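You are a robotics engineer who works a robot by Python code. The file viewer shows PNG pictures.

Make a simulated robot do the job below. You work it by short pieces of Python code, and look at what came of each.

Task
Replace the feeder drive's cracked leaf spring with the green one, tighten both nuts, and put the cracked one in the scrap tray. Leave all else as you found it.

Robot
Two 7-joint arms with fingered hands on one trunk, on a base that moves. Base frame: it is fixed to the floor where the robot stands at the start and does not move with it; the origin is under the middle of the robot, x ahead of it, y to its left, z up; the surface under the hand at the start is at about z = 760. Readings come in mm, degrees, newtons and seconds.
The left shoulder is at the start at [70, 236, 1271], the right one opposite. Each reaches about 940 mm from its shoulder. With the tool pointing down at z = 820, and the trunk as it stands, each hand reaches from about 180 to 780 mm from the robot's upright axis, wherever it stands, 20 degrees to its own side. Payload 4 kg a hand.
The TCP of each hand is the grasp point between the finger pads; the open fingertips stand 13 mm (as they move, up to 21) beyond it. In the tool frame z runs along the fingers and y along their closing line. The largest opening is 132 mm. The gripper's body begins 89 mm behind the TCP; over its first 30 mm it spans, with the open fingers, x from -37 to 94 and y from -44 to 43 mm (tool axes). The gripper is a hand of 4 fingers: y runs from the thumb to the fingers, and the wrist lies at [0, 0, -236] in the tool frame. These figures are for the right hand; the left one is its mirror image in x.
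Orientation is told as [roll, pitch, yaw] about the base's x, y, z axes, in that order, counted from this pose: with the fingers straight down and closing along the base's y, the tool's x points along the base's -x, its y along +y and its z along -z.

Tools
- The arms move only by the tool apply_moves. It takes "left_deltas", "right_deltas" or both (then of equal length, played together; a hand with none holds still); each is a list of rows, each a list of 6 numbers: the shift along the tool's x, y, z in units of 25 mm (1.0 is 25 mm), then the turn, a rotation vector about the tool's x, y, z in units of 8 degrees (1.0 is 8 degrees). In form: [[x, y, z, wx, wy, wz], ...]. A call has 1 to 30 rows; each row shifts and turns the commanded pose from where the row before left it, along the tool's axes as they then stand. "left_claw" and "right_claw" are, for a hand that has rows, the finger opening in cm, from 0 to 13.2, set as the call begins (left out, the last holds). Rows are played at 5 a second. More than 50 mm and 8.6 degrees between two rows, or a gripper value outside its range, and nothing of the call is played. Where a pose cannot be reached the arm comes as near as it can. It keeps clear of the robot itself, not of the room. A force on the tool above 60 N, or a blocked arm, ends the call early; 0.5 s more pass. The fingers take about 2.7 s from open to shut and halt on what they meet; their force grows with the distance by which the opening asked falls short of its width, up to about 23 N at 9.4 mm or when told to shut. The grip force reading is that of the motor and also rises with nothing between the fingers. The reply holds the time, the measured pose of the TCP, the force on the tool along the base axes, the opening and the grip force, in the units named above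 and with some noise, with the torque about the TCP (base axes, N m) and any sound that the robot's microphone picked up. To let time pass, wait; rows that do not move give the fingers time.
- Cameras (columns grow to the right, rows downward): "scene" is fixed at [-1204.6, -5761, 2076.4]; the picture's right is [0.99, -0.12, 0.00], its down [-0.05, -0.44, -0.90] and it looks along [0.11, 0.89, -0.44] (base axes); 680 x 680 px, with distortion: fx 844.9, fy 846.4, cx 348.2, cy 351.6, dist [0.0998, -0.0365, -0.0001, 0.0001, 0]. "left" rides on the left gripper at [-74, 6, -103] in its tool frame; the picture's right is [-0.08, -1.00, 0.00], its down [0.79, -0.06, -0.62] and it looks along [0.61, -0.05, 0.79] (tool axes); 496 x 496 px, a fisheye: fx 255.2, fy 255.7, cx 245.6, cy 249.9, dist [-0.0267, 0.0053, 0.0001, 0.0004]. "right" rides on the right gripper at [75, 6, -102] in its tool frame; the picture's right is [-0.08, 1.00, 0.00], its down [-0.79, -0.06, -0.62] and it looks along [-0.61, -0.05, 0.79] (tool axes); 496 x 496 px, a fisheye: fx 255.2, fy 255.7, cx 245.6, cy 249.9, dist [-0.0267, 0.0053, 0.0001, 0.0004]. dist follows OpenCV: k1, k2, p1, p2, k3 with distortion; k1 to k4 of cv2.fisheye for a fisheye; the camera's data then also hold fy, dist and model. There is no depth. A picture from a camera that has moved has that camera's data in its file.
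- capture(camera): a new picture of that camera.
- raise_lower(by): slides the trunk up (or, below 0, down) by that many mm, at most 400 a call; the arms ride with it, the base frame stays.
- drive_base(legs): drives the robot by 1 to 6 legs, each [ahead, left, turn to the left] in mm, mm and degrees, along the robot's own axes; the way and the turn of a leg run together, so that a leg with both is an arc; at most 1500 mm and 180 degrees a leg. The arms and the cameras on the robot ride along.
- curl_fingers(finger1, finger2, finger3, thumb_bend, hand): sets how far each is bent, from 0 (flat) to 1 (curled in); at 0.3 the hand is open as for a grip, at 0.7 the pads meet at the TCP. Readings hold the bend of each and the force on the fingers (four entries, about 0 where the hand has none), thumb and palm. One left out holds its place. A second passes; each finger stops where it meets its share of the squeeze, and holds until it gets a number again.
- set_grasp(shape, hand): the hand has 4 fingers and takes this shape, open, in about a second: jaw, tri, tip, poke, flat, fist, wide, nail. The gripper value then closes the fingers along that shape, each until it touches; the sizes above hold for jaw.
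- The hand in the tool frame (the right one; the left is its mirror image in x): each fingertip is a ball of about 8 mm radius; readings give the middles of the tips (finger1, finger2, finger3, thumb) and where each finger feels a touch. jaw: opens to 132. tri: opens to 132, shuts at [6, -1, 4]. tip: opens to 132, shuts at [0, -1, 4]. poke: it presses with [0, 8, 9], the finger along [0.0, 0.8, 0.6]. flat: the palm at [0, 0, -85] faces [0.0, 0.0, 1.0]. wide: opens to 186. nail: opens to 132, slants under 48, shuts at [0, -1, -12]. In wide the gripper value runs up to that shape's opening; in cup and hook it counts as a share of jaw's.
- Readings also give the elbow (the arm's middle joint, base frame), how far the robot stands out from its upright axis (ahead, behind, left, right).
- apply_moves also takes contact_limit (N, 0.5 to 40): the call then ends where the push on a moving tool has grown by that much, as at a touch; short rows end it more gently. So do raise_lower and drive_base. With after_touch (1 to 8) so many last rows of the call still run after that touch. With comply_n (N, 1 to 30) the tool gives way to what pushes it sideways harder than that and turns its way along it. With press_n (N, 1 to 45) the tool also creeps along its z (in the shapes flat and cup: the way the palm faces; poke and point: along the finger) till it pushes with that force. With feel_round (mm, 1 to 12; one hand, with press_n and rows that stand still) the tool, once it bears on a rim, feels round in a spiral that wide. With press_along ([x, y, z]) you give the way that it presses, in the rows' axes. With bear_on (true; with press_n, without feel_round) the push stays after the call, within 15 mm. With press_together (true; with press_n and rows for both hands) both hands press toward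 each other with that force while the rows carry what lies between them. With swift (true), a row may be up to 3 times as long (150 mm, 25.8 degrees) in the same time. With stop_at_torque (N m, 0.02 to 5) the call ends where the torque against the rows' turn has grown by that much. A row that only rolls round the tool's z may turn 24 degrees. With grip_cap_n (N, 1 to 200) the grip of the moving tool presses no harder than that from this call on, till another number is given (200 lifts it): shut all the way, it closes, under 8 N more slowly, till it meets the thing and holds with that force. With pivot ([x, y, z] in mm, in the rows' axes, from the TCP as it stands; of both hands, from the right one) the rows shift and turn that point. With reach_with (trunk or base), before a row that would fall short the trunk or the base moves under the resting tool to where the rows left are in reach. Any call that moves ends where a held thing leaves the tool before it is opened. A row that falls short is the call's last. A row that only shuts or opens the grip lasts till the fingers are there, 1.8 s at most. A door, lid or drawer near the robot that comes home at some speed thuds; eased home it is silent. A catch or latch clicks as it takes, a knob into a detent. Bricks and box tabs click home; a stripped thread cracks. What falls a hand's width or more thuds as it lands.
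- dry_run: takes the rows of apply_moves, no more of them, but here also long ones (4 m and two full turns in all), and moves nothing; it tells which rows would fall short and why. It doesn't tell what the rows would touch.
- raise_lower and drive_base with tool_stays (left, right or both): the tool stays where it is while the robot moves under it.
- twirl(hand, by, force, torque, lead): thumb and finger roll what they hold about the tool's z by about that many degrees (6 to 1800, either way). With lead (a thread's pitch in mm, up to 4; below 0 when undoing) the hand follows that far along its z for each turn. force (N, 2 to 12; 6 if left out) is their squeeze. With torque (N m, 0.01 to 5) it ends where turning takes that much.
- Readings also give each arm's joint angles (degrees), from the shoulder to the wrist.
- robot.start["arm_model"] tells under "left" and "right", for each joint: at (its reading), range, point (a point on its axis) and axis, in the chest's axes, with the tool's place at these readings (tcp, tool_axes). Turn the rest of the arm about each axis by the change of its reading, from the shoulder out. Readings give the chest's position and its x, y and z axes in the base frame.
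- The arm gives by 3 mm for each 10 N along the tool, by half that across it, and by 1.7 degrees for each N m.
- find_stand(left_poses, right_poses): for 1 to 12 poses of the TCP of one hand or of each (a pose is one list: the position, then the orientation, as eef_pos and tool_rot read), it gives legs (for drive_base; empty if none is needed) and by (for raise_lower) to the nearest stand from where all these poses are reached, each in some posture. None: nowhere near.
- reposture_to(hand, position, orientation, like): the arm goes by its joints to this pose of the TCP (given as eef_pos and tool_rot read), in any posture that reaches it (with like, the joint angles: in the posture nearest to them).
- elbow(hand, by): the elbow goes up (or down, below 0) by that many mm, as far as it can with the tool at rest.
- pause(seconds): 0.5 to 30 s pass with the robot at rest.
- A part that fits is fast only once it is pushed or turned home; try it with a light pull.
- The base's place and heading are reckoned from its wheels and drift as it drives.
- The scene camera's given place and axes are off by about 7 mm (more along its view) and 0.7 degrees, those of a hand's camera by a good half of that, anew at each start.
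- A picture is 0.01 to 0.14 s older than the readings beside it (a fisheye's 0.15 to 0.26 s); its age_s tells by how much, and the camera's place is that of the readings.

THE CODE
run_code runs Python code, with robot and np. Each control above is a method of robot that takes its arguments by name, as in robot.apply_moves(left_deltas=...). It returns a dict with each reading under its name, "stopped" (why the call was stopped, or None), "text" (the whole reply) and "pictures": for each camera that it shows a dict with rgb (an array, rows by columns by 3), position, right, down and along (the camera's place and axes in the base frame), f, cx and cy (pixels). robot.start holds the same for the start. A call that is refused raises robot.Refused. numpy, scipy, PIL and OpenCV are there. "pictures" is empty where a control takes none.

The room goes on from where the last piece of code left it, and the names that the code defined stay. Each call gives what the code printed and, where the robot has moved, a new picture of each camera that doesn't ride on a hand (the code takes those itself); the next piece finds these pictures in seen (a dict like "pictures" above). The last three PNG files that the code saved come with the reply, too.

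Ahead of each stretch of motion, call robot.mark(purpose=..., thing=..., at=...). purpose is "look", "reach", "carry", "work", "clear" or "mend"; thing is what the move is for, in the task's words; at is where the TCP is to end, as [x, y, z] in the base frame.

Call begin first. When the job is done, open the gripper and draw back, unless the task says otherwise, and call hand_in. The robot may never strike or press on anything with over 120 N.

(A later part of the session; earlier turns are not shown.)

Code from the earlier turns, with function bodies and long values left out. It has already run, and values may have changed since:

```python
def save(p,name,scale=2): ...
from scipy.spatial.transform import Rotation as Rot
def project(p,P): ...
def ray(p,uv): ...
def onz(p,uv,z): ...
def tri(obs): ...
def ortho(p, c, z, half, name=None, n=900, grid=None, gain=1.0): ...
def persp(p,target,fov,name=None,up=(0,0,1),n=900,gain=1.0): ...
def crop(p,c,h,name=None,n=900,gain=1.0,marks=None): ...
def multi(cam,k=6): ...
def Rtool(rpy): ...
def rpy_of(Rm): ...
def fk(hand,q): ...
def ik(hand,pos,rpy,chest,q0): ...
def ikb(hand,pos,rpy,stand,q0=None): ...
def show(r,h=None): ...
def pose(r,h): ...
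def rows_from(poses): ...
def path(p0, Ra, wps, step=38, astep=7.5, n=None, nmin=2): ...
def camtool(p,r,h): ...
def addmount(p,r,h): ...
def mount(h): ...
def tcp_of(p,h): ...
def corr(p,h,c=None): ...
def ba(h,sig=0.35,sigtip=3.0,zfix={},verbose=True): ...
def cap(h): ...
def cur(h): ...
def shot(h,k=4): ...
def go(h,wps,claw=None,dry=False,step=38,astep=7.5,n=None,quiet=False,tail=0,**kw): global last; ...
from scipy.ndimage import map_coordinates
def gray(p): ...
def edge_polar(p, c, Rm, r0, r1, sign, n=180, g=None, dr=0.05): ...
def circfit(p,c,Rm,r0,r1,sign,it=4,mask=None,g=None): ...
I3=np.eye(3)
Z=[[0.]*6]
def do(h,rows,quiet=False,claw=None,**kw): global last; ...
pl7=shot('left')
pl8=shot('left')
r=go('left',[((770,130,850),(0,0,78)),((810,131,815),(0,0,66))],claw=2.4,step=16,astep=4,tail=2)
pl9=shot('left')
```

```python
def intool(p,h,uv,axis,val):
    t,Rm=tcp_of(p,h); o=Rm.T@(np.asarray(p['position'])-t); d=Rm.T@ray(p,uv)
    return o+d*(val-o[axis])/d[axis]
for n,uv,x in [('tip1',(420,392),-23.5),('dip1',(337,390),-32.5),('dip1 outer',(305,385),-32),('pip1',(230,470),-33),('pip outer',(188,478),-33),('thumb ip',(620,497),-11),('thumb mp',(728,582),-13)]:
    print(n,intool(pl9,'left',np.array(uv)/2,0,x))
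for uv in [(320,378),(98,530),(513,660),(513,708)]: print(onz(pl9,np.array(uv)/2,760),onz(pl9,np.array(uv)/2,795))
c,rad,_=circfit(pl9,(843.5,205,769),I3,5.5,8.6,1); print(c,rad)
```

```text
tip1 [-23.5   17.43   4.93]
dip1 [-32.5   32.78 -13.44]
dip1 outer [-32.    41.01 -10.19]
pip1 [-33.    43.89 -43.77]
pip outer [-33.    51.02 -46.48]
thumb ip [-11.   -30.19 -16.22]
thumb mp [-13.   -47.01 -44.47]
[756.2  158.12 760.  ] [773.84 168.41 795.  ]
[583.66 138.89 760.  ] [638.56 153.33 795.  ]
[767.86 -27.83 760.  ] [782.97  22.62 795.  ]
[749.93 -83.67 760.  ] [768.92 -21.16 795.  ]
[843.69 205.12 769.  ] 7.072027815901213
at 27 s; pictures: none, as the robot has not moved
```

```python
ring=c.copy(); yaw=66.0
# handle direction from two points on its centre line
hd=np.array([np.cos(np.radians(yaw)),np.sin(np.radians(yaw))])
g=gray(pl9)
for s in (25,45,65,85,105):
    o=np.r_[ring[:2]-s*hd,765.5]; nrm=np.array([-hd[1],hd[0],0]); tt=np.arange(-11,11,0.05)
    uv=project(pl9,o+tt[:,None]*nrm); v=map_coordinates(g,[uv[:,1],uv[:,0]],order=3); d=np.gradient(v)
    e1=tt[d[tt<0].argmax()]; e2=tt[tt>0][d[tt>0].argmin()]; print(s,round(e1,2),round(e2,2),round((e1+e2)/2,2))
```

```text
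25 -6.35 5.9 -0.22
45 -6.45 6.05 -0.2
65 -6.95 5.0 -0.97
85 -7.4 5.65 -0.87
105 -8.05 5.55 -1.25
at 27 s; pictures: none, as the robot has not moved
```

```python
yaw=66.5; hd=np.array([np.cos(np.radians(yaw)),np.sin(np.radians(yaw))]); nrm=np.array([-hd[1],hd[0]])
G=ring[:2]-57*hd+0.6*nrm; print(G)
r=go('left',[((G[0],G[1],797),(0,0,yaw)),((G[0],G[1],775.5),(0,0,yaw))],step=6,contact_limit=3)
if not r['stopped']:
    r=do('left',Z*6,press_n=4)
pl10=shot('left'); save(pl10,'l.png')
```

```text
[820.41 153.09]
t 29.9 stopped None base [172.9, -187.3, 0.4] chest [174.9, -184.6, 1267.7]
left [821.2, 153.4, 774.0] [-0.2, -0.4, 66.1] F [0.9, -0.3, 0.1] M [0.0, 0.0, 0.0] gap 25.1 grip 0.0 jaw
   q [84.6, 26.0, -123.9, 49.5, -57.7, 18.1, -83.6] ff [0.0, 0.1, 0.0, 0.1, 0.1, 0.0] tips [[-23.5, 20.5, 5.4], [0.0, 19.9, 4.9], [23.3, 20.2, 4.3], [-0.4, -22.0, 3.4]]
   >> left joints allow a turn about the tool's z of: [100.0, -290.0]
   cur [821.72 152.75 775.47] [-0.18 -0.3  66.07]
t 31.2 stopped None base [172.9, -187.3, 0.4] chest [174.4, -184.8, 1267.8]
left [821.5, 152.5, 774.4] [-0.3, -0.4, 66.1] F [-0.2, -0.7, 3.8] M [-0.04, 0.09, 0.0] gap 24.5 grip 0.2 jaw
   q [84.4, 25.8, -124.0, 49.0, -57.5, 18.3, -83.8] ff [0.7, 0.0, 3.2, 0.0, 0.5, 0.0] tips [[-23.5, 20.5, 5.4], [0.0, 19.9, 4.9], [23.3, 20.2, 4.3], [-0.4, -22.0, 3.4]]
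   >> left joints allow a turn about the tool's z of: [100.0, -290.0]
   cur [821.12 152.37 774.36] [-0.17 -0.31 66.09]
at 31 s; pictures: scene, l.png
```

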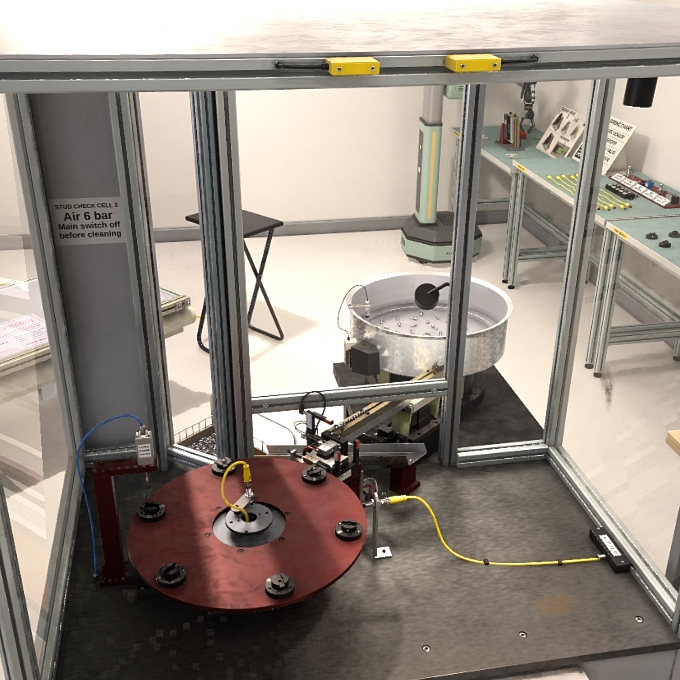

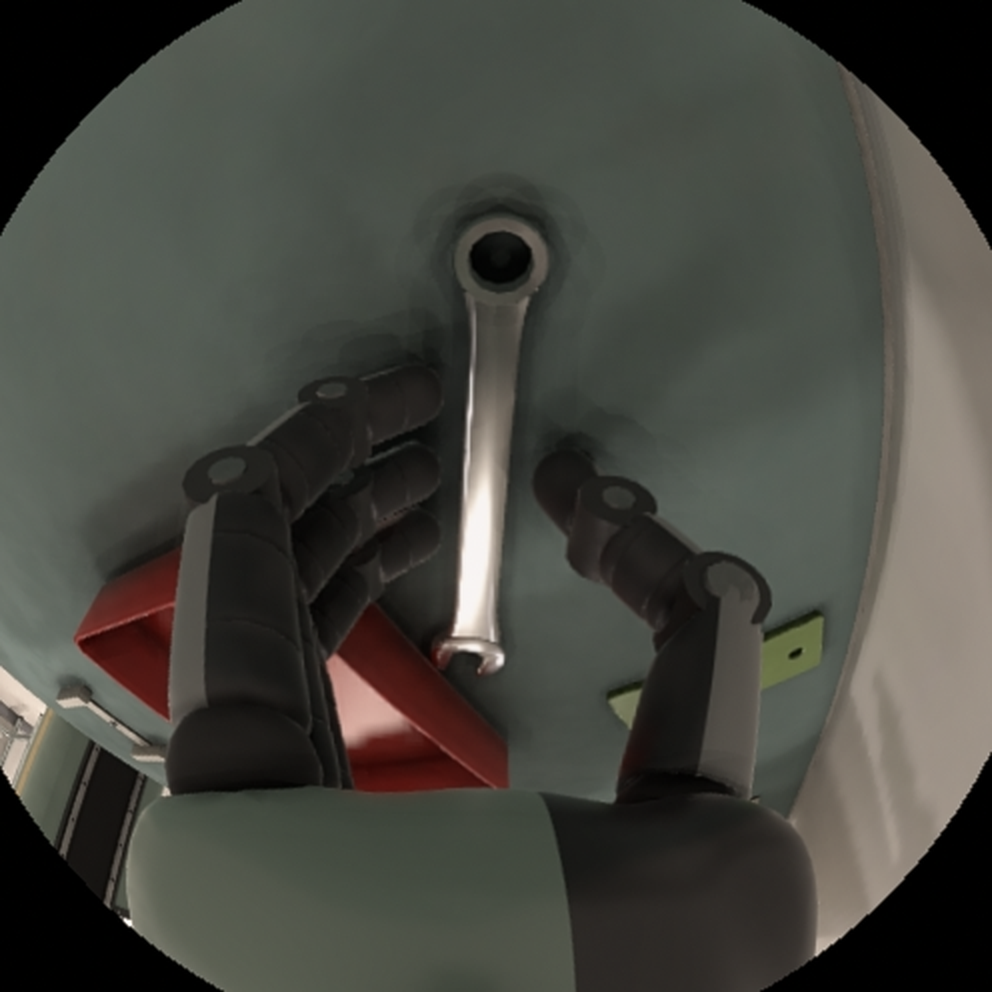

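```python
r=do('left',[[0,0,0,0,-0.04,0]]+Z*7,claw=0,press_n=5,grip_cap_n=12)
pl11=shot('left')
if not r['stopped']:
    r=do('left',[[0,0,-0.12,0,0,0],[0,0,-0.16,0,0,0],[0,0,-0.16,0,0,0]])
pl12=shot('left'); save(pl12,'l.png'); crop(pl11,(245,220),60,'a.png',gain=1.8); crop(pl12,(245,220),60,'b.png',gain=1.8)
```

```text
t 33.2 stopped None base [172.9, -187.4, 0.4] chest [173.8, -184.3, 1266.5]
left [821.1, 153.4, 775.1] [-0.3, -0.5, 66.1] F [-2.3, 0.2, 5.6] M [0.03, 0.02, 0.01] gap 4.3 grip 5.3 jaw
   q [84.5, 25.8, -123.9, 49.2, -57.6, 18.2, -83.7] ff [2.1, 2.4, 1.3, 0.1, 3.8, 0.0] tips [[-23.0, 8.9, 6.6], [-0.2, 9.7, 6.2], [23.2, 9.8, 5.3], [-0.4, -12.4, 3.7]]
   >> left joints allow a turn about the tool's z of: [100.0, -290.0]
   cur [821.94 152.33 774.05] [-0.14 -0.47 66.2 ]
t 34.4 stopped stopped in row 3 (left hand): the held thing left the tool; the commanded pose is now the measured one base [172.9, -187.4, 0.4] chest [175.3, -182.6, 1267.6]
left [819.9, 152.8, 780.9] [-0.3, -0.4, 66.1] F [0.1, 0.7, -0.4] M [0.02, -0.01, -0.01] gap 0.0 grip 8.5 jaw
   q [85.3, 26.7, -123.6, 50.9, -58.1, 17.6, -83.4] ff [0.1, 0.0, 0.0, 0.0, 0.0, 0.0] tips [[-22.8, 4.6, 4.8], [0.2, 7.4, 5.6], [23.4, 6.0, 5.3], [-0.5, -8.2, 3.7]]
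   >> left joints allow a turn about the tool's z of: [100.0, -290.0] | stopped in row 3 (left hand): the held thing left the tool; the commanded pose is now the measured one
   cur [819.42 152.98 780.65] [-0.22 -0.39 66.02]
at 34 s; pictures: scene, l.png, a.png, b.png
```

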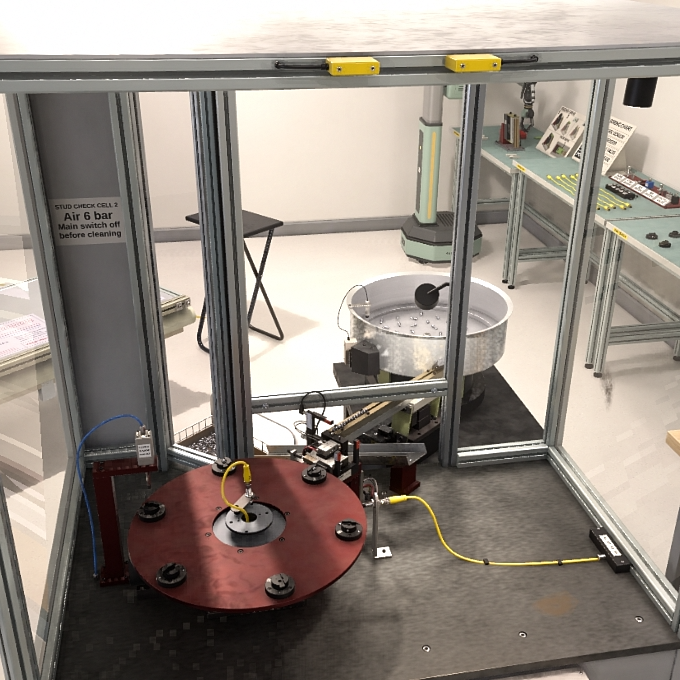

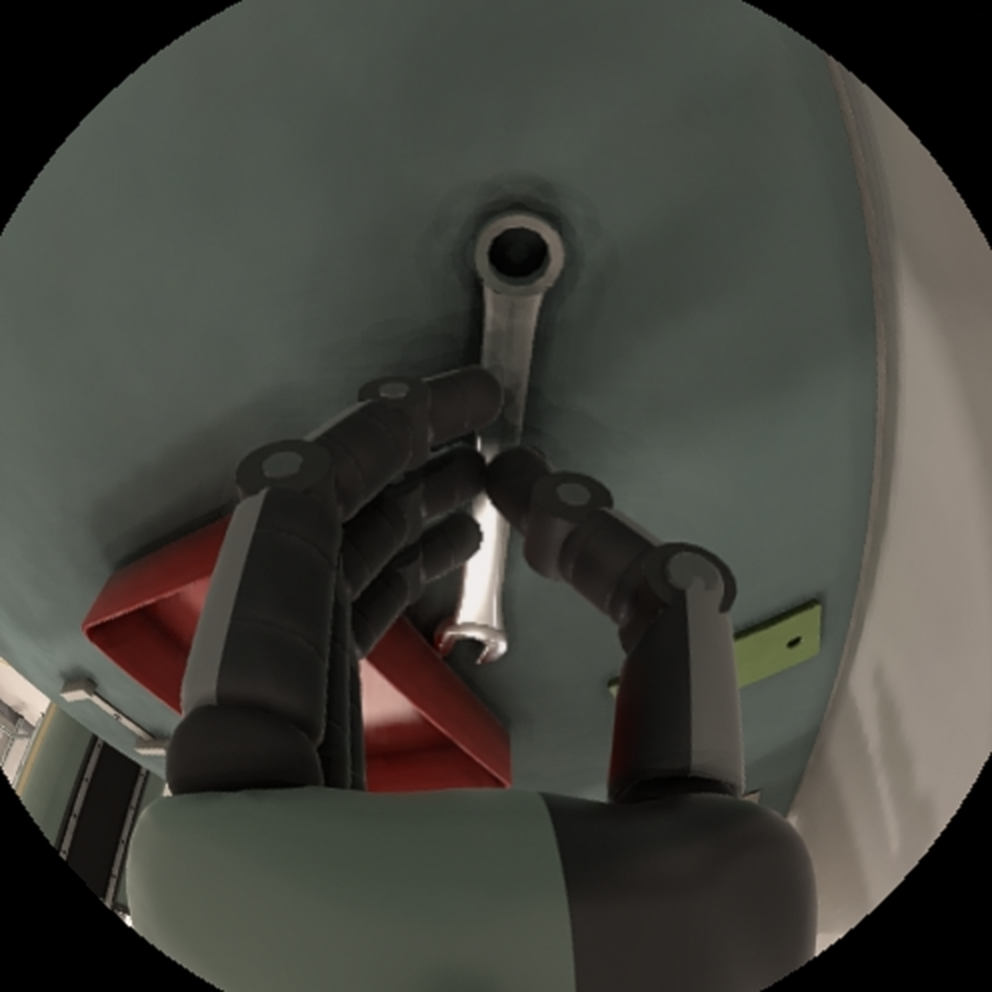

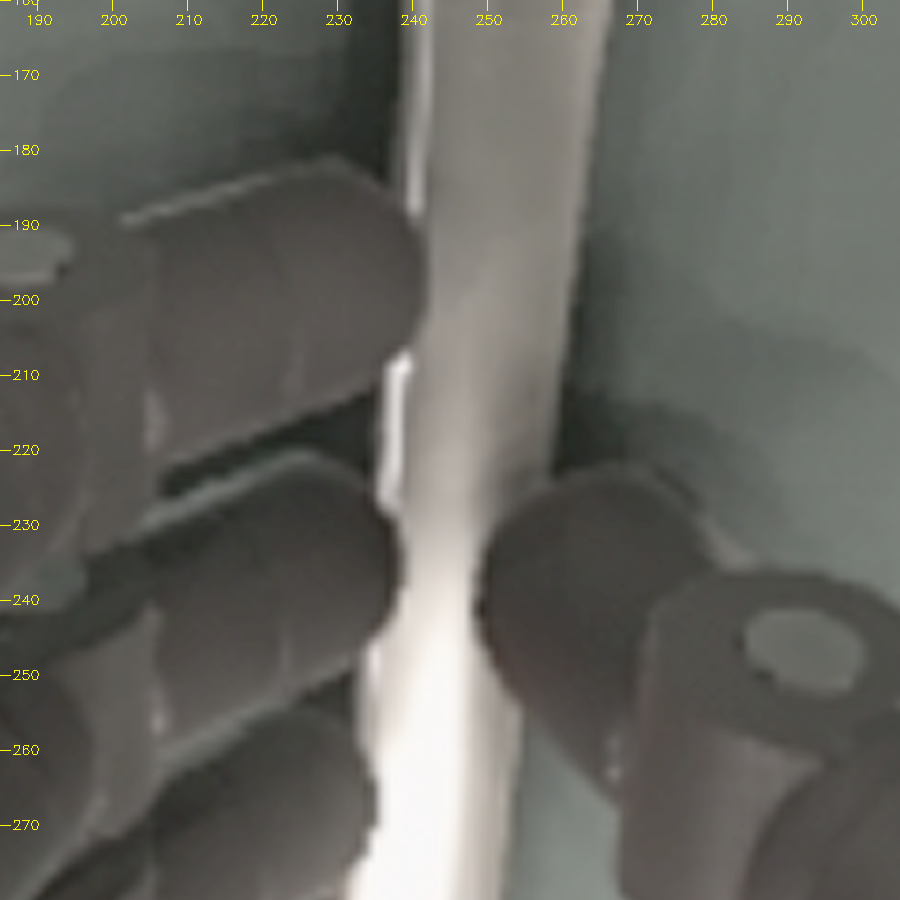

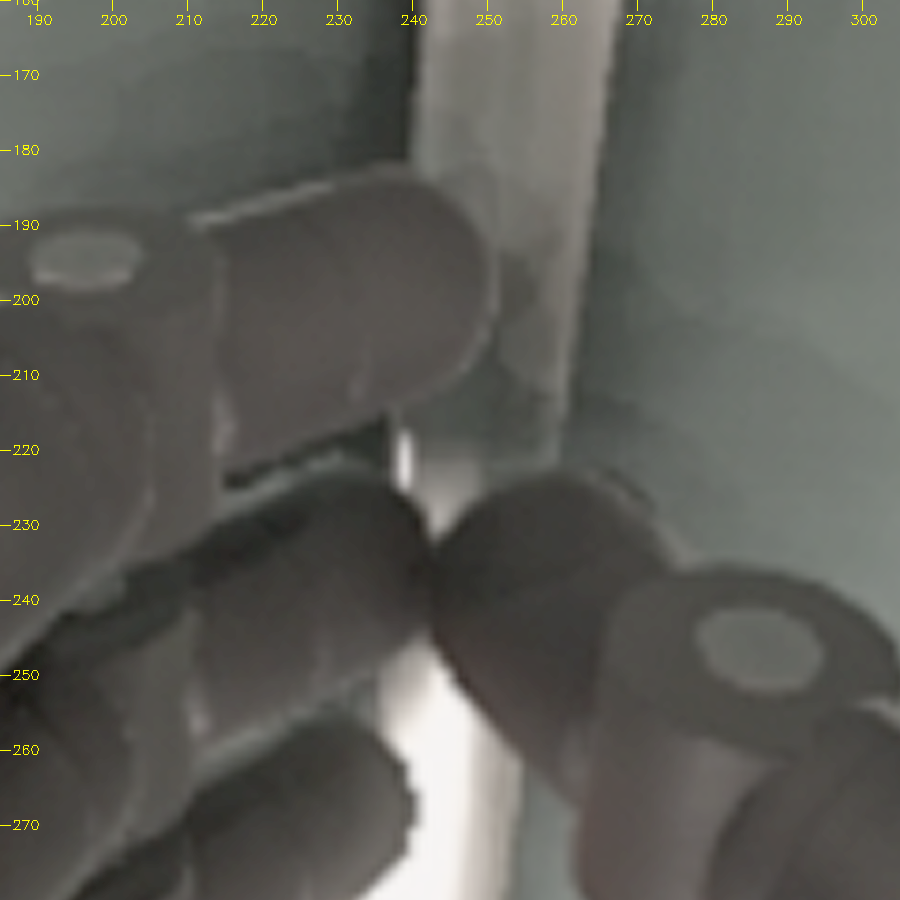

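```python
robot.mark(purpose='mend',thing='spanner',at=[800,245,775])
t,Rm=cur('left'); d=Rm.T@np.array([1.0,-0.4,-4.0])/25
r=do('left',[list(d/2)+[0,0,0]]*2+Z*4,claw=0.7,press_n=3,grip_cap_n=8)
pl13=shot('left'); save(pl13,'l0.png',1.5)
if not r['stopped']:
    r=go('left',[((815,190,774.5),(0,0,74)),((800,245,774.5),(0,0,85))],step=12,astep=3,press_n=3)
pl14=shot('left'); save(pl14,'l.png'); ortho(pl14,(800,220),765,100,'a.png',grid=10,gain=1.3)
```

```text
t 35.7 stopped None base [172.8, -187.3, 0.4] chest [175.1, -182.6, 1267.6]
left [821.1, 152.2, 777.4] [-0.3, -0.4, 66.1] F [1.0, 0.0, 0.2] M [0.01, 0.0, 0.03] gap 7.2 grip 0.1 jaw
   q [84.6, 25.9, -123.8, 49.4, -57.8, 18.0, -83.7] ff [0.1, 0.2, 0.1, 0.1, 0.2, 0.1] tips [[-22.7, 11.6, 6.4], [0.4, 10.8, 5.0], [23.3, 12.8, 5.8], [-0.1, -13.1, 2.7]]
   >> left joints allow a turn about the tool's z of: [100.0, -290.0]
   cur [821.72 152.34 776.7 ] [-0.14 -0.43 66.18]
t 38.1 stopped None base [172.9, -187.3, 0.4] chest [174.8, -183.2, 1267.0]
left [800.0, 244.8, 774.6] [-0.3, 0.1, 84.9] F [1.1, -1.3, 3.2] M [-0.01, 0.03, -0.08] gap 6.5 grip 0.0 jaw
   q [82.7, 34.5, -120.8, 46.6, -58.8, 18.4, -76.4] ff [0.6, 0.1, 1.3, 0.1, 2.4, 0.0] tips [[-23.2, 11.4, 4.7], [-0.1, 12.3, 5.0], [22.7, 12.1, 5.2], [-0.1, -13.8, 4.4]]
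   >> left joints allow a turn about the tool's z of: [110.0, -280.0]
   cur [800.57 244.51 774.22] [-0.25  0.16 84.75]
at 38 s; pictures: scene, l0.png, l.png, a.png
```

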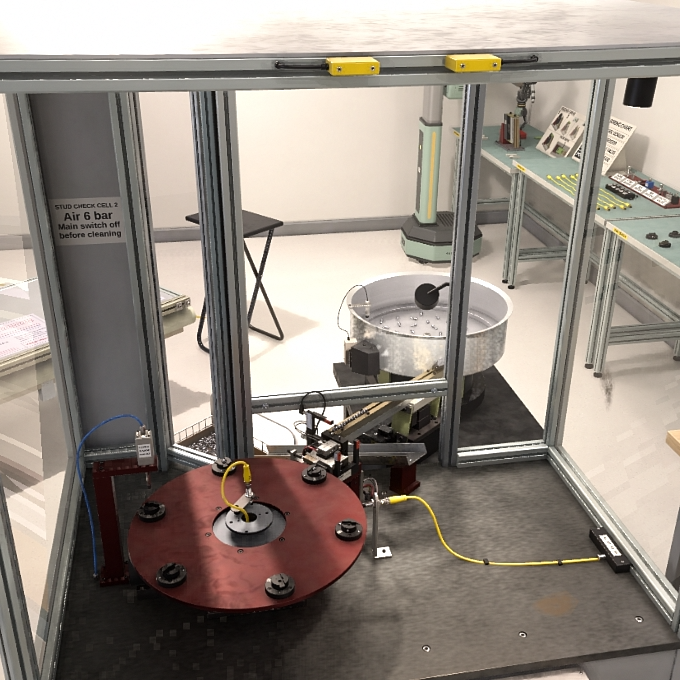

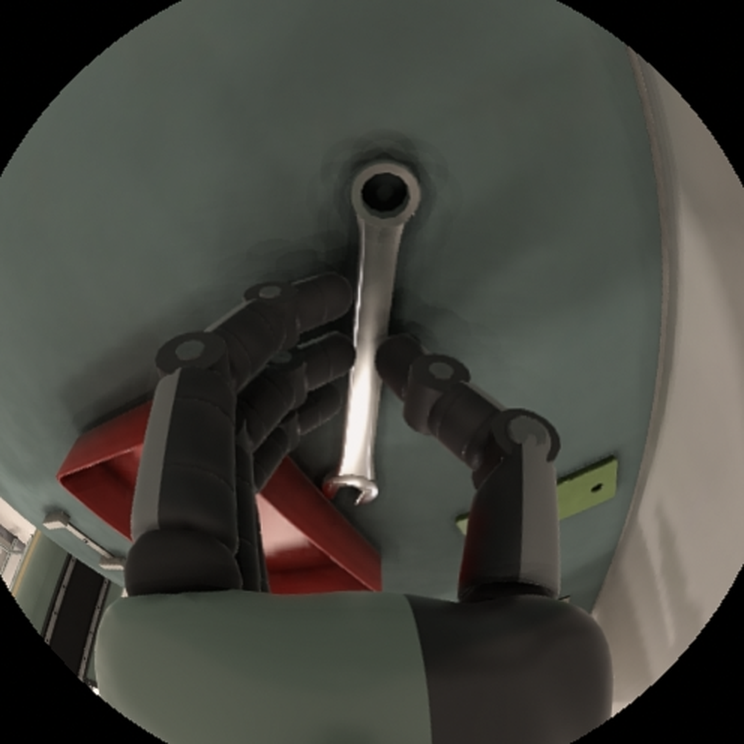

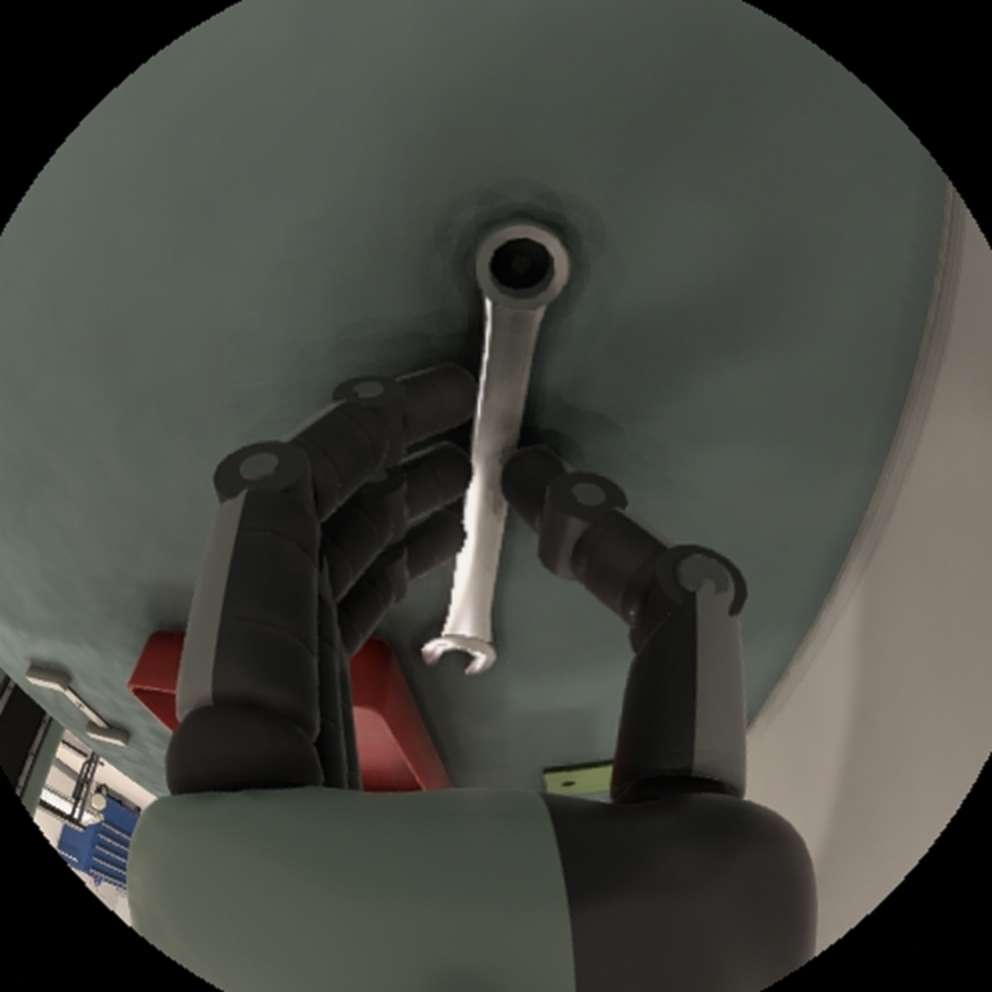

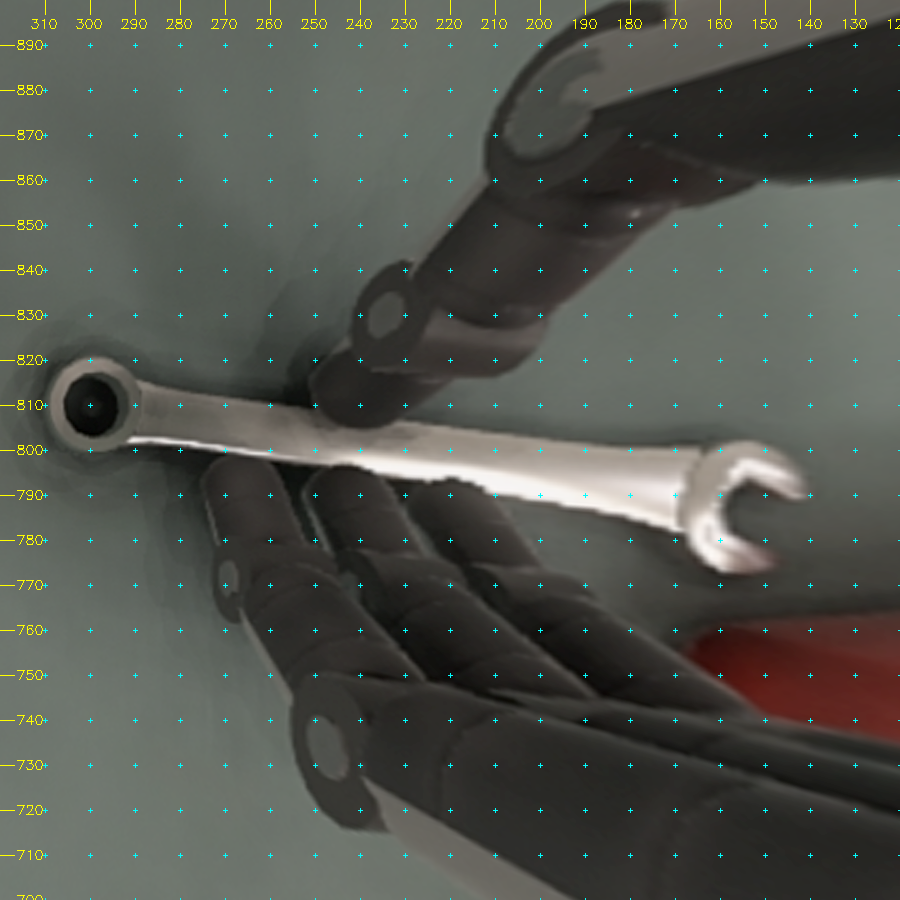

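```python
def spanner_pose(p,guess,yaw,z=769.0,zh=765.0,ss=(25,35,45,100,110,120)):
    c,rad,_=circfit(p,(guess[0],guess[1],z),I3,5.5,8.6,1)
    g=gray(p); hd=np.array([np.cos(np.radians(yaw)),np.sin(np.radians(yaw))]); nrm=np.array([-hd[1],hd[0],0]); out=[]
    for s in ss:
        o=np.r_[c[:2]-s*hd,zh]; tt=np.arange(-12,12,0.05)
        uv=project(p,o+tt[:,None]*nrm); v=map_coordinates(g,[uv[:,1],uv[:,0]],order=3); d=np.gradient(v)
        e1=tt[tt<-3][d[tt<-3].argmax()]; e2=tt[tt>3][d[tt>3].argmin()]; out.append((s,e1,e2,(e1+e2)/2))
    out=np.array(out); k=(out[:,0]@out[:,3])/(out[:,0]@out[:,0])
    return c,yaw-np.degrees(k),rad,out
ring,yaw,rad,o=spanner_pose(pl14,(809.5,299.5),81.5,ss=(20,25,100,110,120)); print(ring,yaw,rad,o)
hd=np.array([np.cos(np.radians(yaw)),np.sin(np.radians(yaw))]); G=ring[:2]-81*hd
robot.mark(purpose='mend',thing='spanner',at=[G[0],G[1],757])
r=go('left',[((800,243,784),(0,0,84)),((G[0],G[1],790),(0,0,yaw))],claw=2.4,step=10,quiet=True)
print(r['stopped'])
r=robot.set_grasp(shape='nail',hand='left'); last=r
r=go('left',[((G[0],G[1],779),(0,0,yaw))],claw=2.4,n=11)
pl15=shot('left'); save(pl15,'l.png'); ortho(pl15,(800,230),765,90,'a.png',grid=10,gain=1.3)
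print(spanner_pose(pl15,ring,yaw,ss=(25,45,60,75,90)))
```

```text
[809.75 299.43 769.  ] 81.9847810791579 7.070749817368594 [[ 20.    -6.2    5.5   -0.35]
 [ 25.    -6.1    5.5   -0.3 ]
 [100.    -7.65   6.2   -0.72]
 [110.    -8.1    6.2   -0.95]
 [120.    -8.45   6.35  -1.05]]
None
t 45.4 stopped None base [172.9, -187.4, 0.4] chest [174.0, -182.6, 1266.7]
left [798.9, 219.6, 778.3] [-0.1, -0.1, 82.1] F [-0.9, -0.3, 0.6] M [-0.03, 0.03, 0.01] gap 24.6 grip 0.0 nail
   q [83.8, 34.5, -119.8, 51.5, -59.6, 15.6, -75.4] ff [0.0, 0.1, 0.0, 0.0, 0.0, 0.0] tips [[-23.4, 101.4, -11.9], [-0.1, 20.1, -11.0], [22.5, 101.5, -11.9], [0.3, -22.2, -13.3]]
   >> left joints allow a turn about the tool's z of: [110.0, -280.0]
   cur [800.22 219.37 777.97] [-0.05  0.05 82.16]
(array([810.66, 300.24, 769.  ]), np.float64(82.026731055397), np.float64(6.981726132370989), array([[25.  , -5.95,  6.25,  0.15],
       [45.  , -5.8 ,  5.65, -0.07],
       [60.  , -6.1 ,  6.  , -0.05],
       [75.  , -6.05,  6.15,  0.05],
       [90.  , -6.7 ,  6.35, -0.17]]))
at 45 s; pictures: scene, l.png, a.png
```

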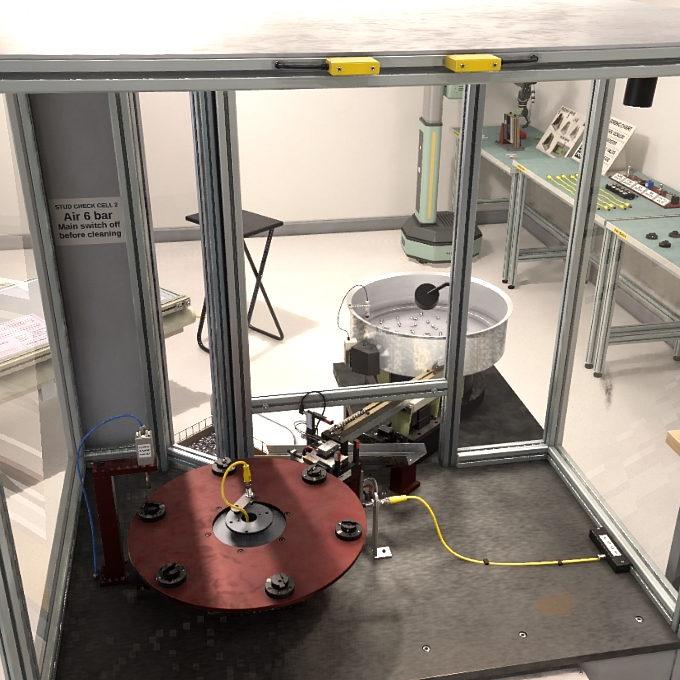

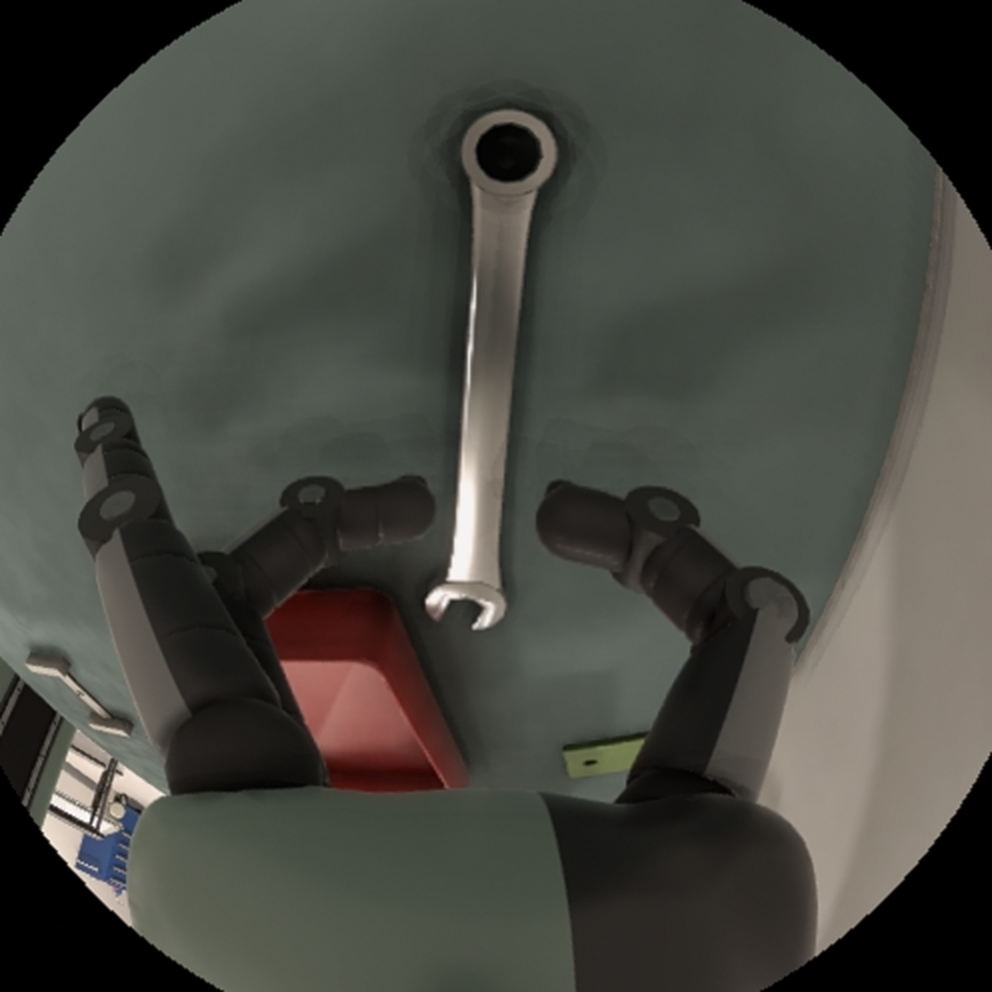

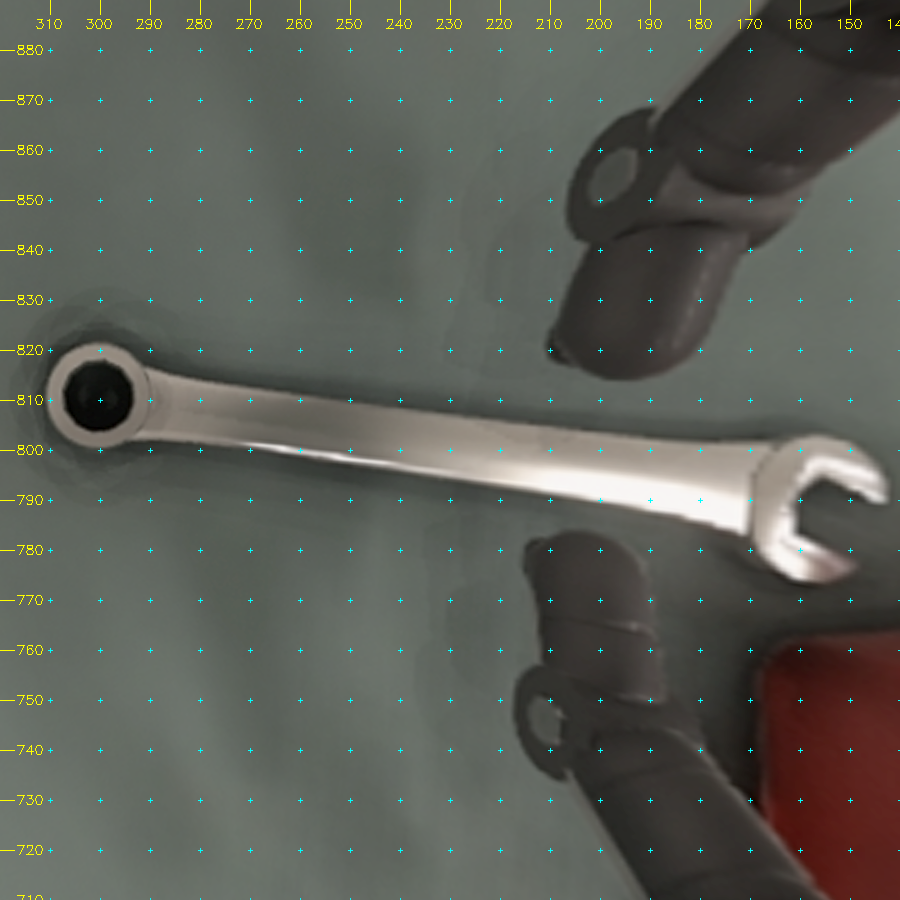

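```python
Rt=Rtool((0,0,82.0))@Rot.from_euler('x',-3,degrees=True).as_matrix()
r=go('left',[((798.6,219.4,759.5),Rt)],step=6,quiet=True); print(r['stopped'])
r=do('left',Z*6,press_n=6)
pl16=shot('left'); crop(pl16,(243,250),50,'a.png',gain=1.8)
```

```text
None
t 48.5 stopped None base [172.9, -187.3, 0.4] chest [174.6, -183.7, 1267.2]
left [800.5, 219.1, 757.4] [2.5, -0.2, 81.8] F [0.0, -0.5, 6.7] M [-0.02, -0.12, 0.0] gap 25.1 grip 0.1 nail
   q [80.4, 28.4, -122.6, 40.9, -59.9, 21.1, -78.2] ff [0.0, 0.0, 0.0, 0.1, 7.0, 0.1] tips [[-23.4, 101.4, -11.9], [-0.1, 20.1, -11.0], [22.5, 101.5, -11.9], [-0.3, -20.8, -13.3]]
   >> left joints allow a turn about the tool's z of: [110.0, -290.0]
   cur [799.86 218.48 755.92] [ 2.52 -0.19 81.83]
at 49 s; pictures: scene, a.png
```

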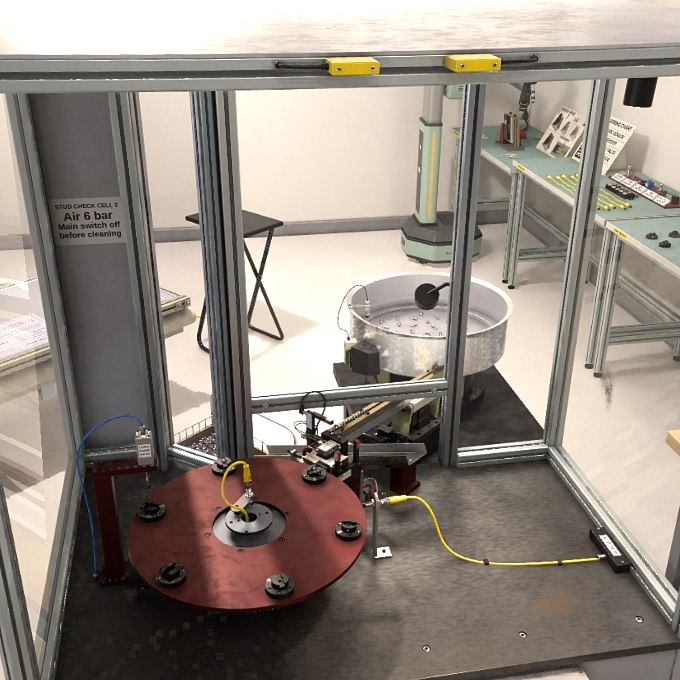

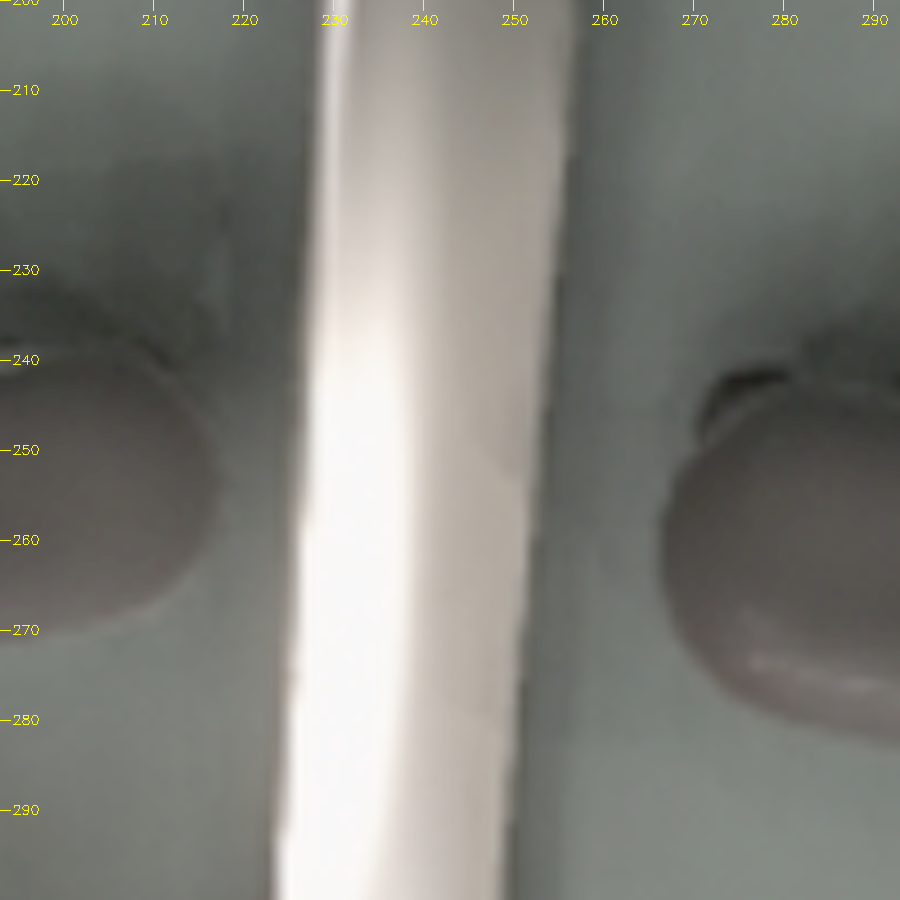

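```python
r=do('left',[[0,0.01,0,0.09,0,0]]*2+Z*1,press_n=4.5)
if not r['stopped']:
    r=do('left',Z*8,claw=0,press_n=7,grip_cap_n=8)
pl17=shot('left'); crop(pl17,(243,250),50,'a.png',gain=1.8); save(pl17,'l.png')
```

```text
t 49.5 stopped None base [172.8, -187.4, 0.4] chest [174.6, -183.7, 1267.1]
left [798.4, 218.6, 757.2] [1.4, -0.3, 81.9] F [0.1, 0.4, 5.4] M [-0.04, -0.13, -0.03] gap 24.4 grip 0.2 nail
   q [80.9, 30.7, -121.2, 44.8, -59.1, 18.5, -77.1] ff [0.0, 0.0, 0.1, 0.1, 5.1, 0.0] tips [[-23.4, 101.4, -11.9], [-0.1, 20.1, -11.0], [22.5, 101.5, -11.9], [-0.3, -21.6, -11.9]]
   >> left joints allow a turn about the tool's z of: [110.0, -290.0]
   cur [798.22 219.07 757.54] [ 1.36 -0.28 81.85]
t 52.8 stopped None base [172.8, -187.3, 0.4] chest [174.3, -183.7, 1267.2]
left [796.5, 218.7, 756.0] [2.2, -0.4, 81.8] F [-1.0, 1.1, 8.2] M [0.02, 0.39, 0.0] gap 10.7 grip 4.8 nail
   q [80.6, 29.6, -121.9, 43.0, -59.7, 19.7, -77.6] ff [2.2, 2.6, 2.3, 0.0, 5.1, 0.0] tips [[-23.1, 96.1, -5.8], [0.3, 12.9, -11.9], [22.9, 95.3, -5.8], [0.0, -14.1, -13.0]]
   >> left joints allow a turn about the tool's z of: [110.0, -290.0]
   cur [795.94 219.33 755.8 ] [ 2.15 -0.35 81.7 ]
at 53 s; pictures: scene, a.png, l.png
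```

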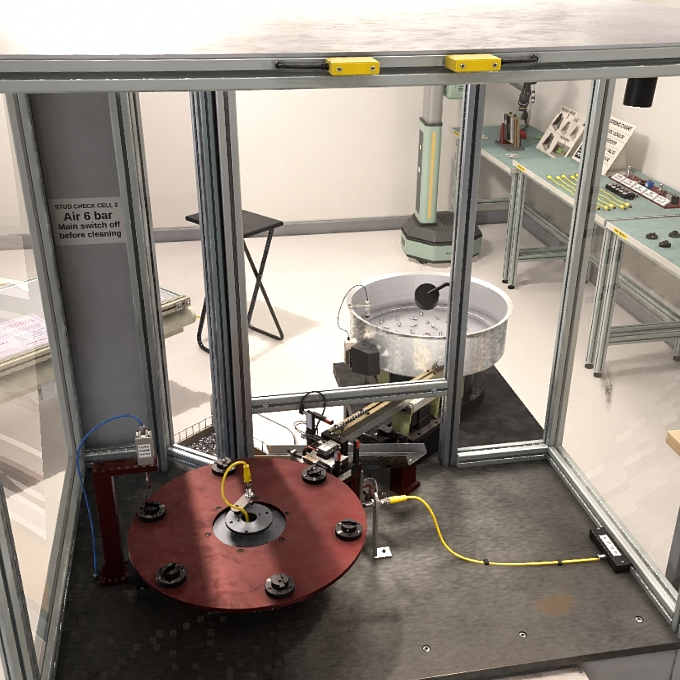

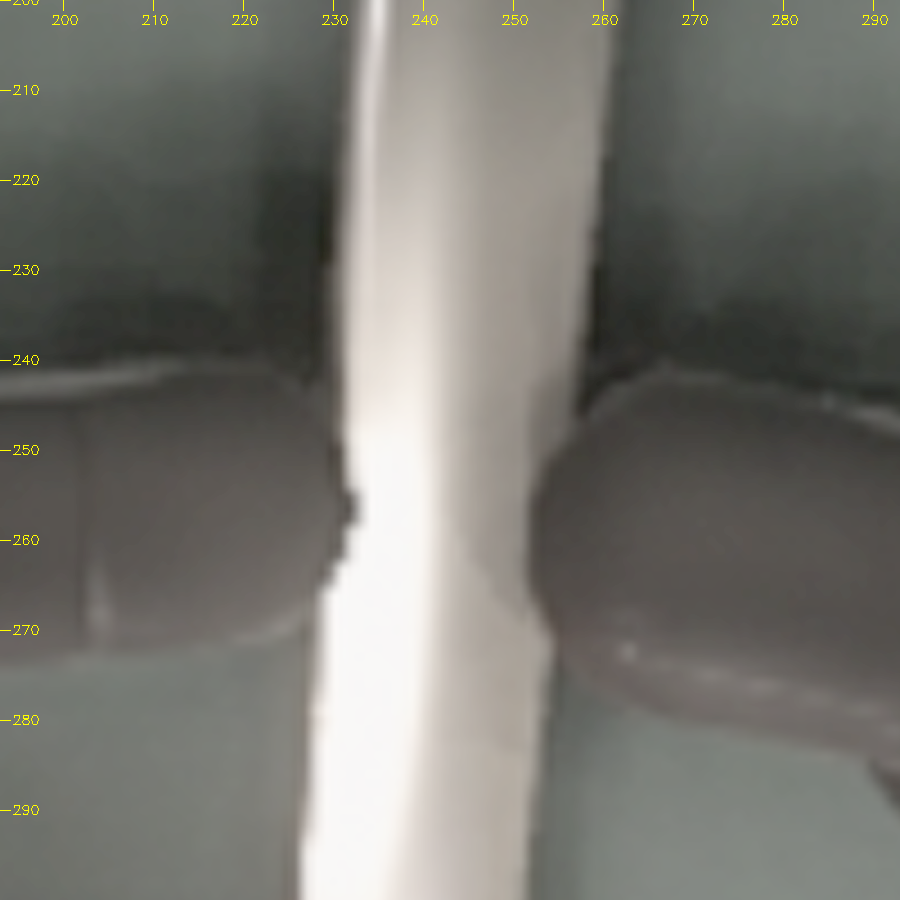

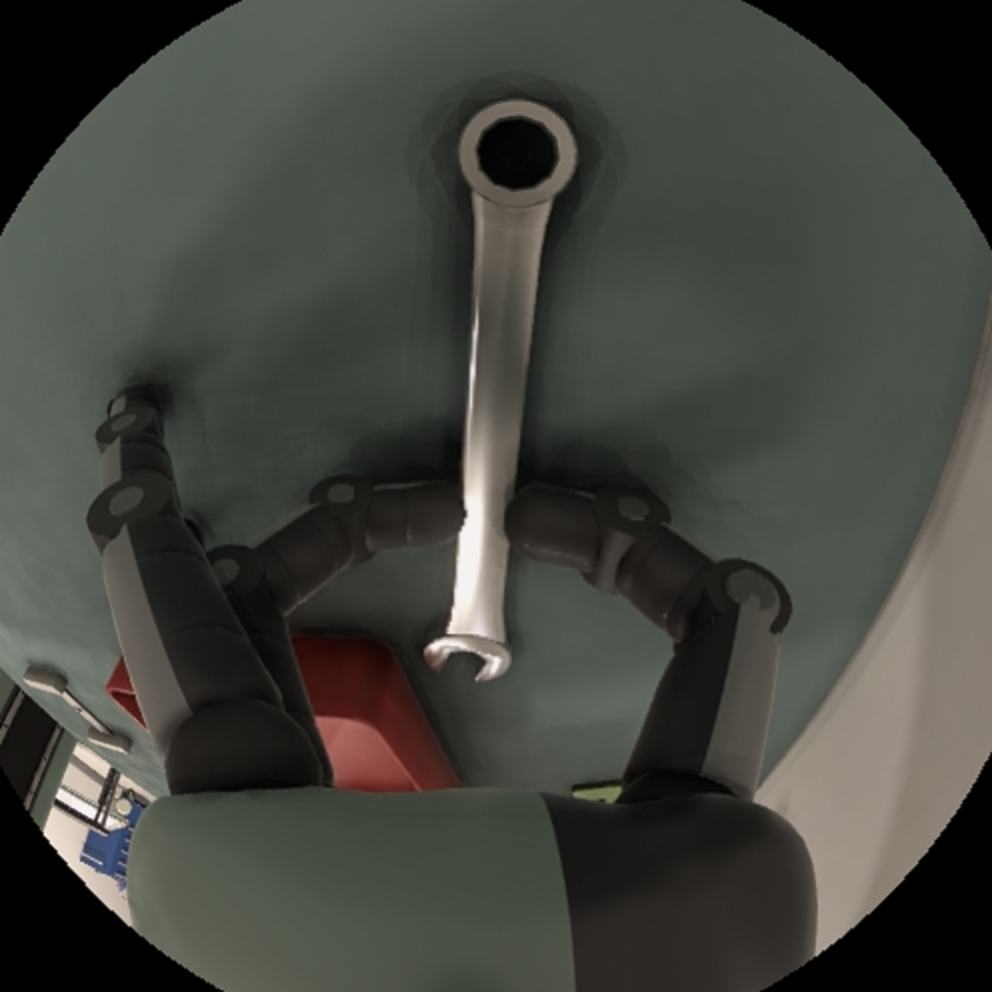

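```python
robot.mark(purpose='carry',thing='spanner',at=[485,55,775])
r=do('left',[[0,0,-0.16,0,0,0],[0,0,-0.24,0,0,0],[0,0,-0.24,0,0,0],[0,0,-0.2,0,0,0]])
pl18=shot('left'); crop(pl18,(243,250),50,'a.png',gain=1.8); save(pl18,'l.png')
```

```text
t 54.1 stopped None base [172.9, -187.4, 0.4] chest [174.4, -183.5, 1266.4]
left [797.7, 218.3, 774.5] [1.7, -0.3, 81.8] F [0.5, 0.7, -0.7] M [0.01, 0.02, -0.02] gap 8.0 grip 8.4 nail
   q [83.0, 32.0, -120.8, 47.5, -61.0, 17.7, -76.8] ff [0.1, 6.0, 0.0, 0.0, 6.8, 0.1] tips [[-23.3, 83.3, 0.6], [0.3, 12.5, -10.8], [22.8, 81.5, 1.6], [0.5, -13.2, -12.7]]
   >> left joints allow a turn about the tool's z of: [110.0, -280.0]
   cur [798.95 219.7  773.41] [ 1.72 -0.37 81.8 ]
at 54 s; pictures: scene, a.png, l.png
```

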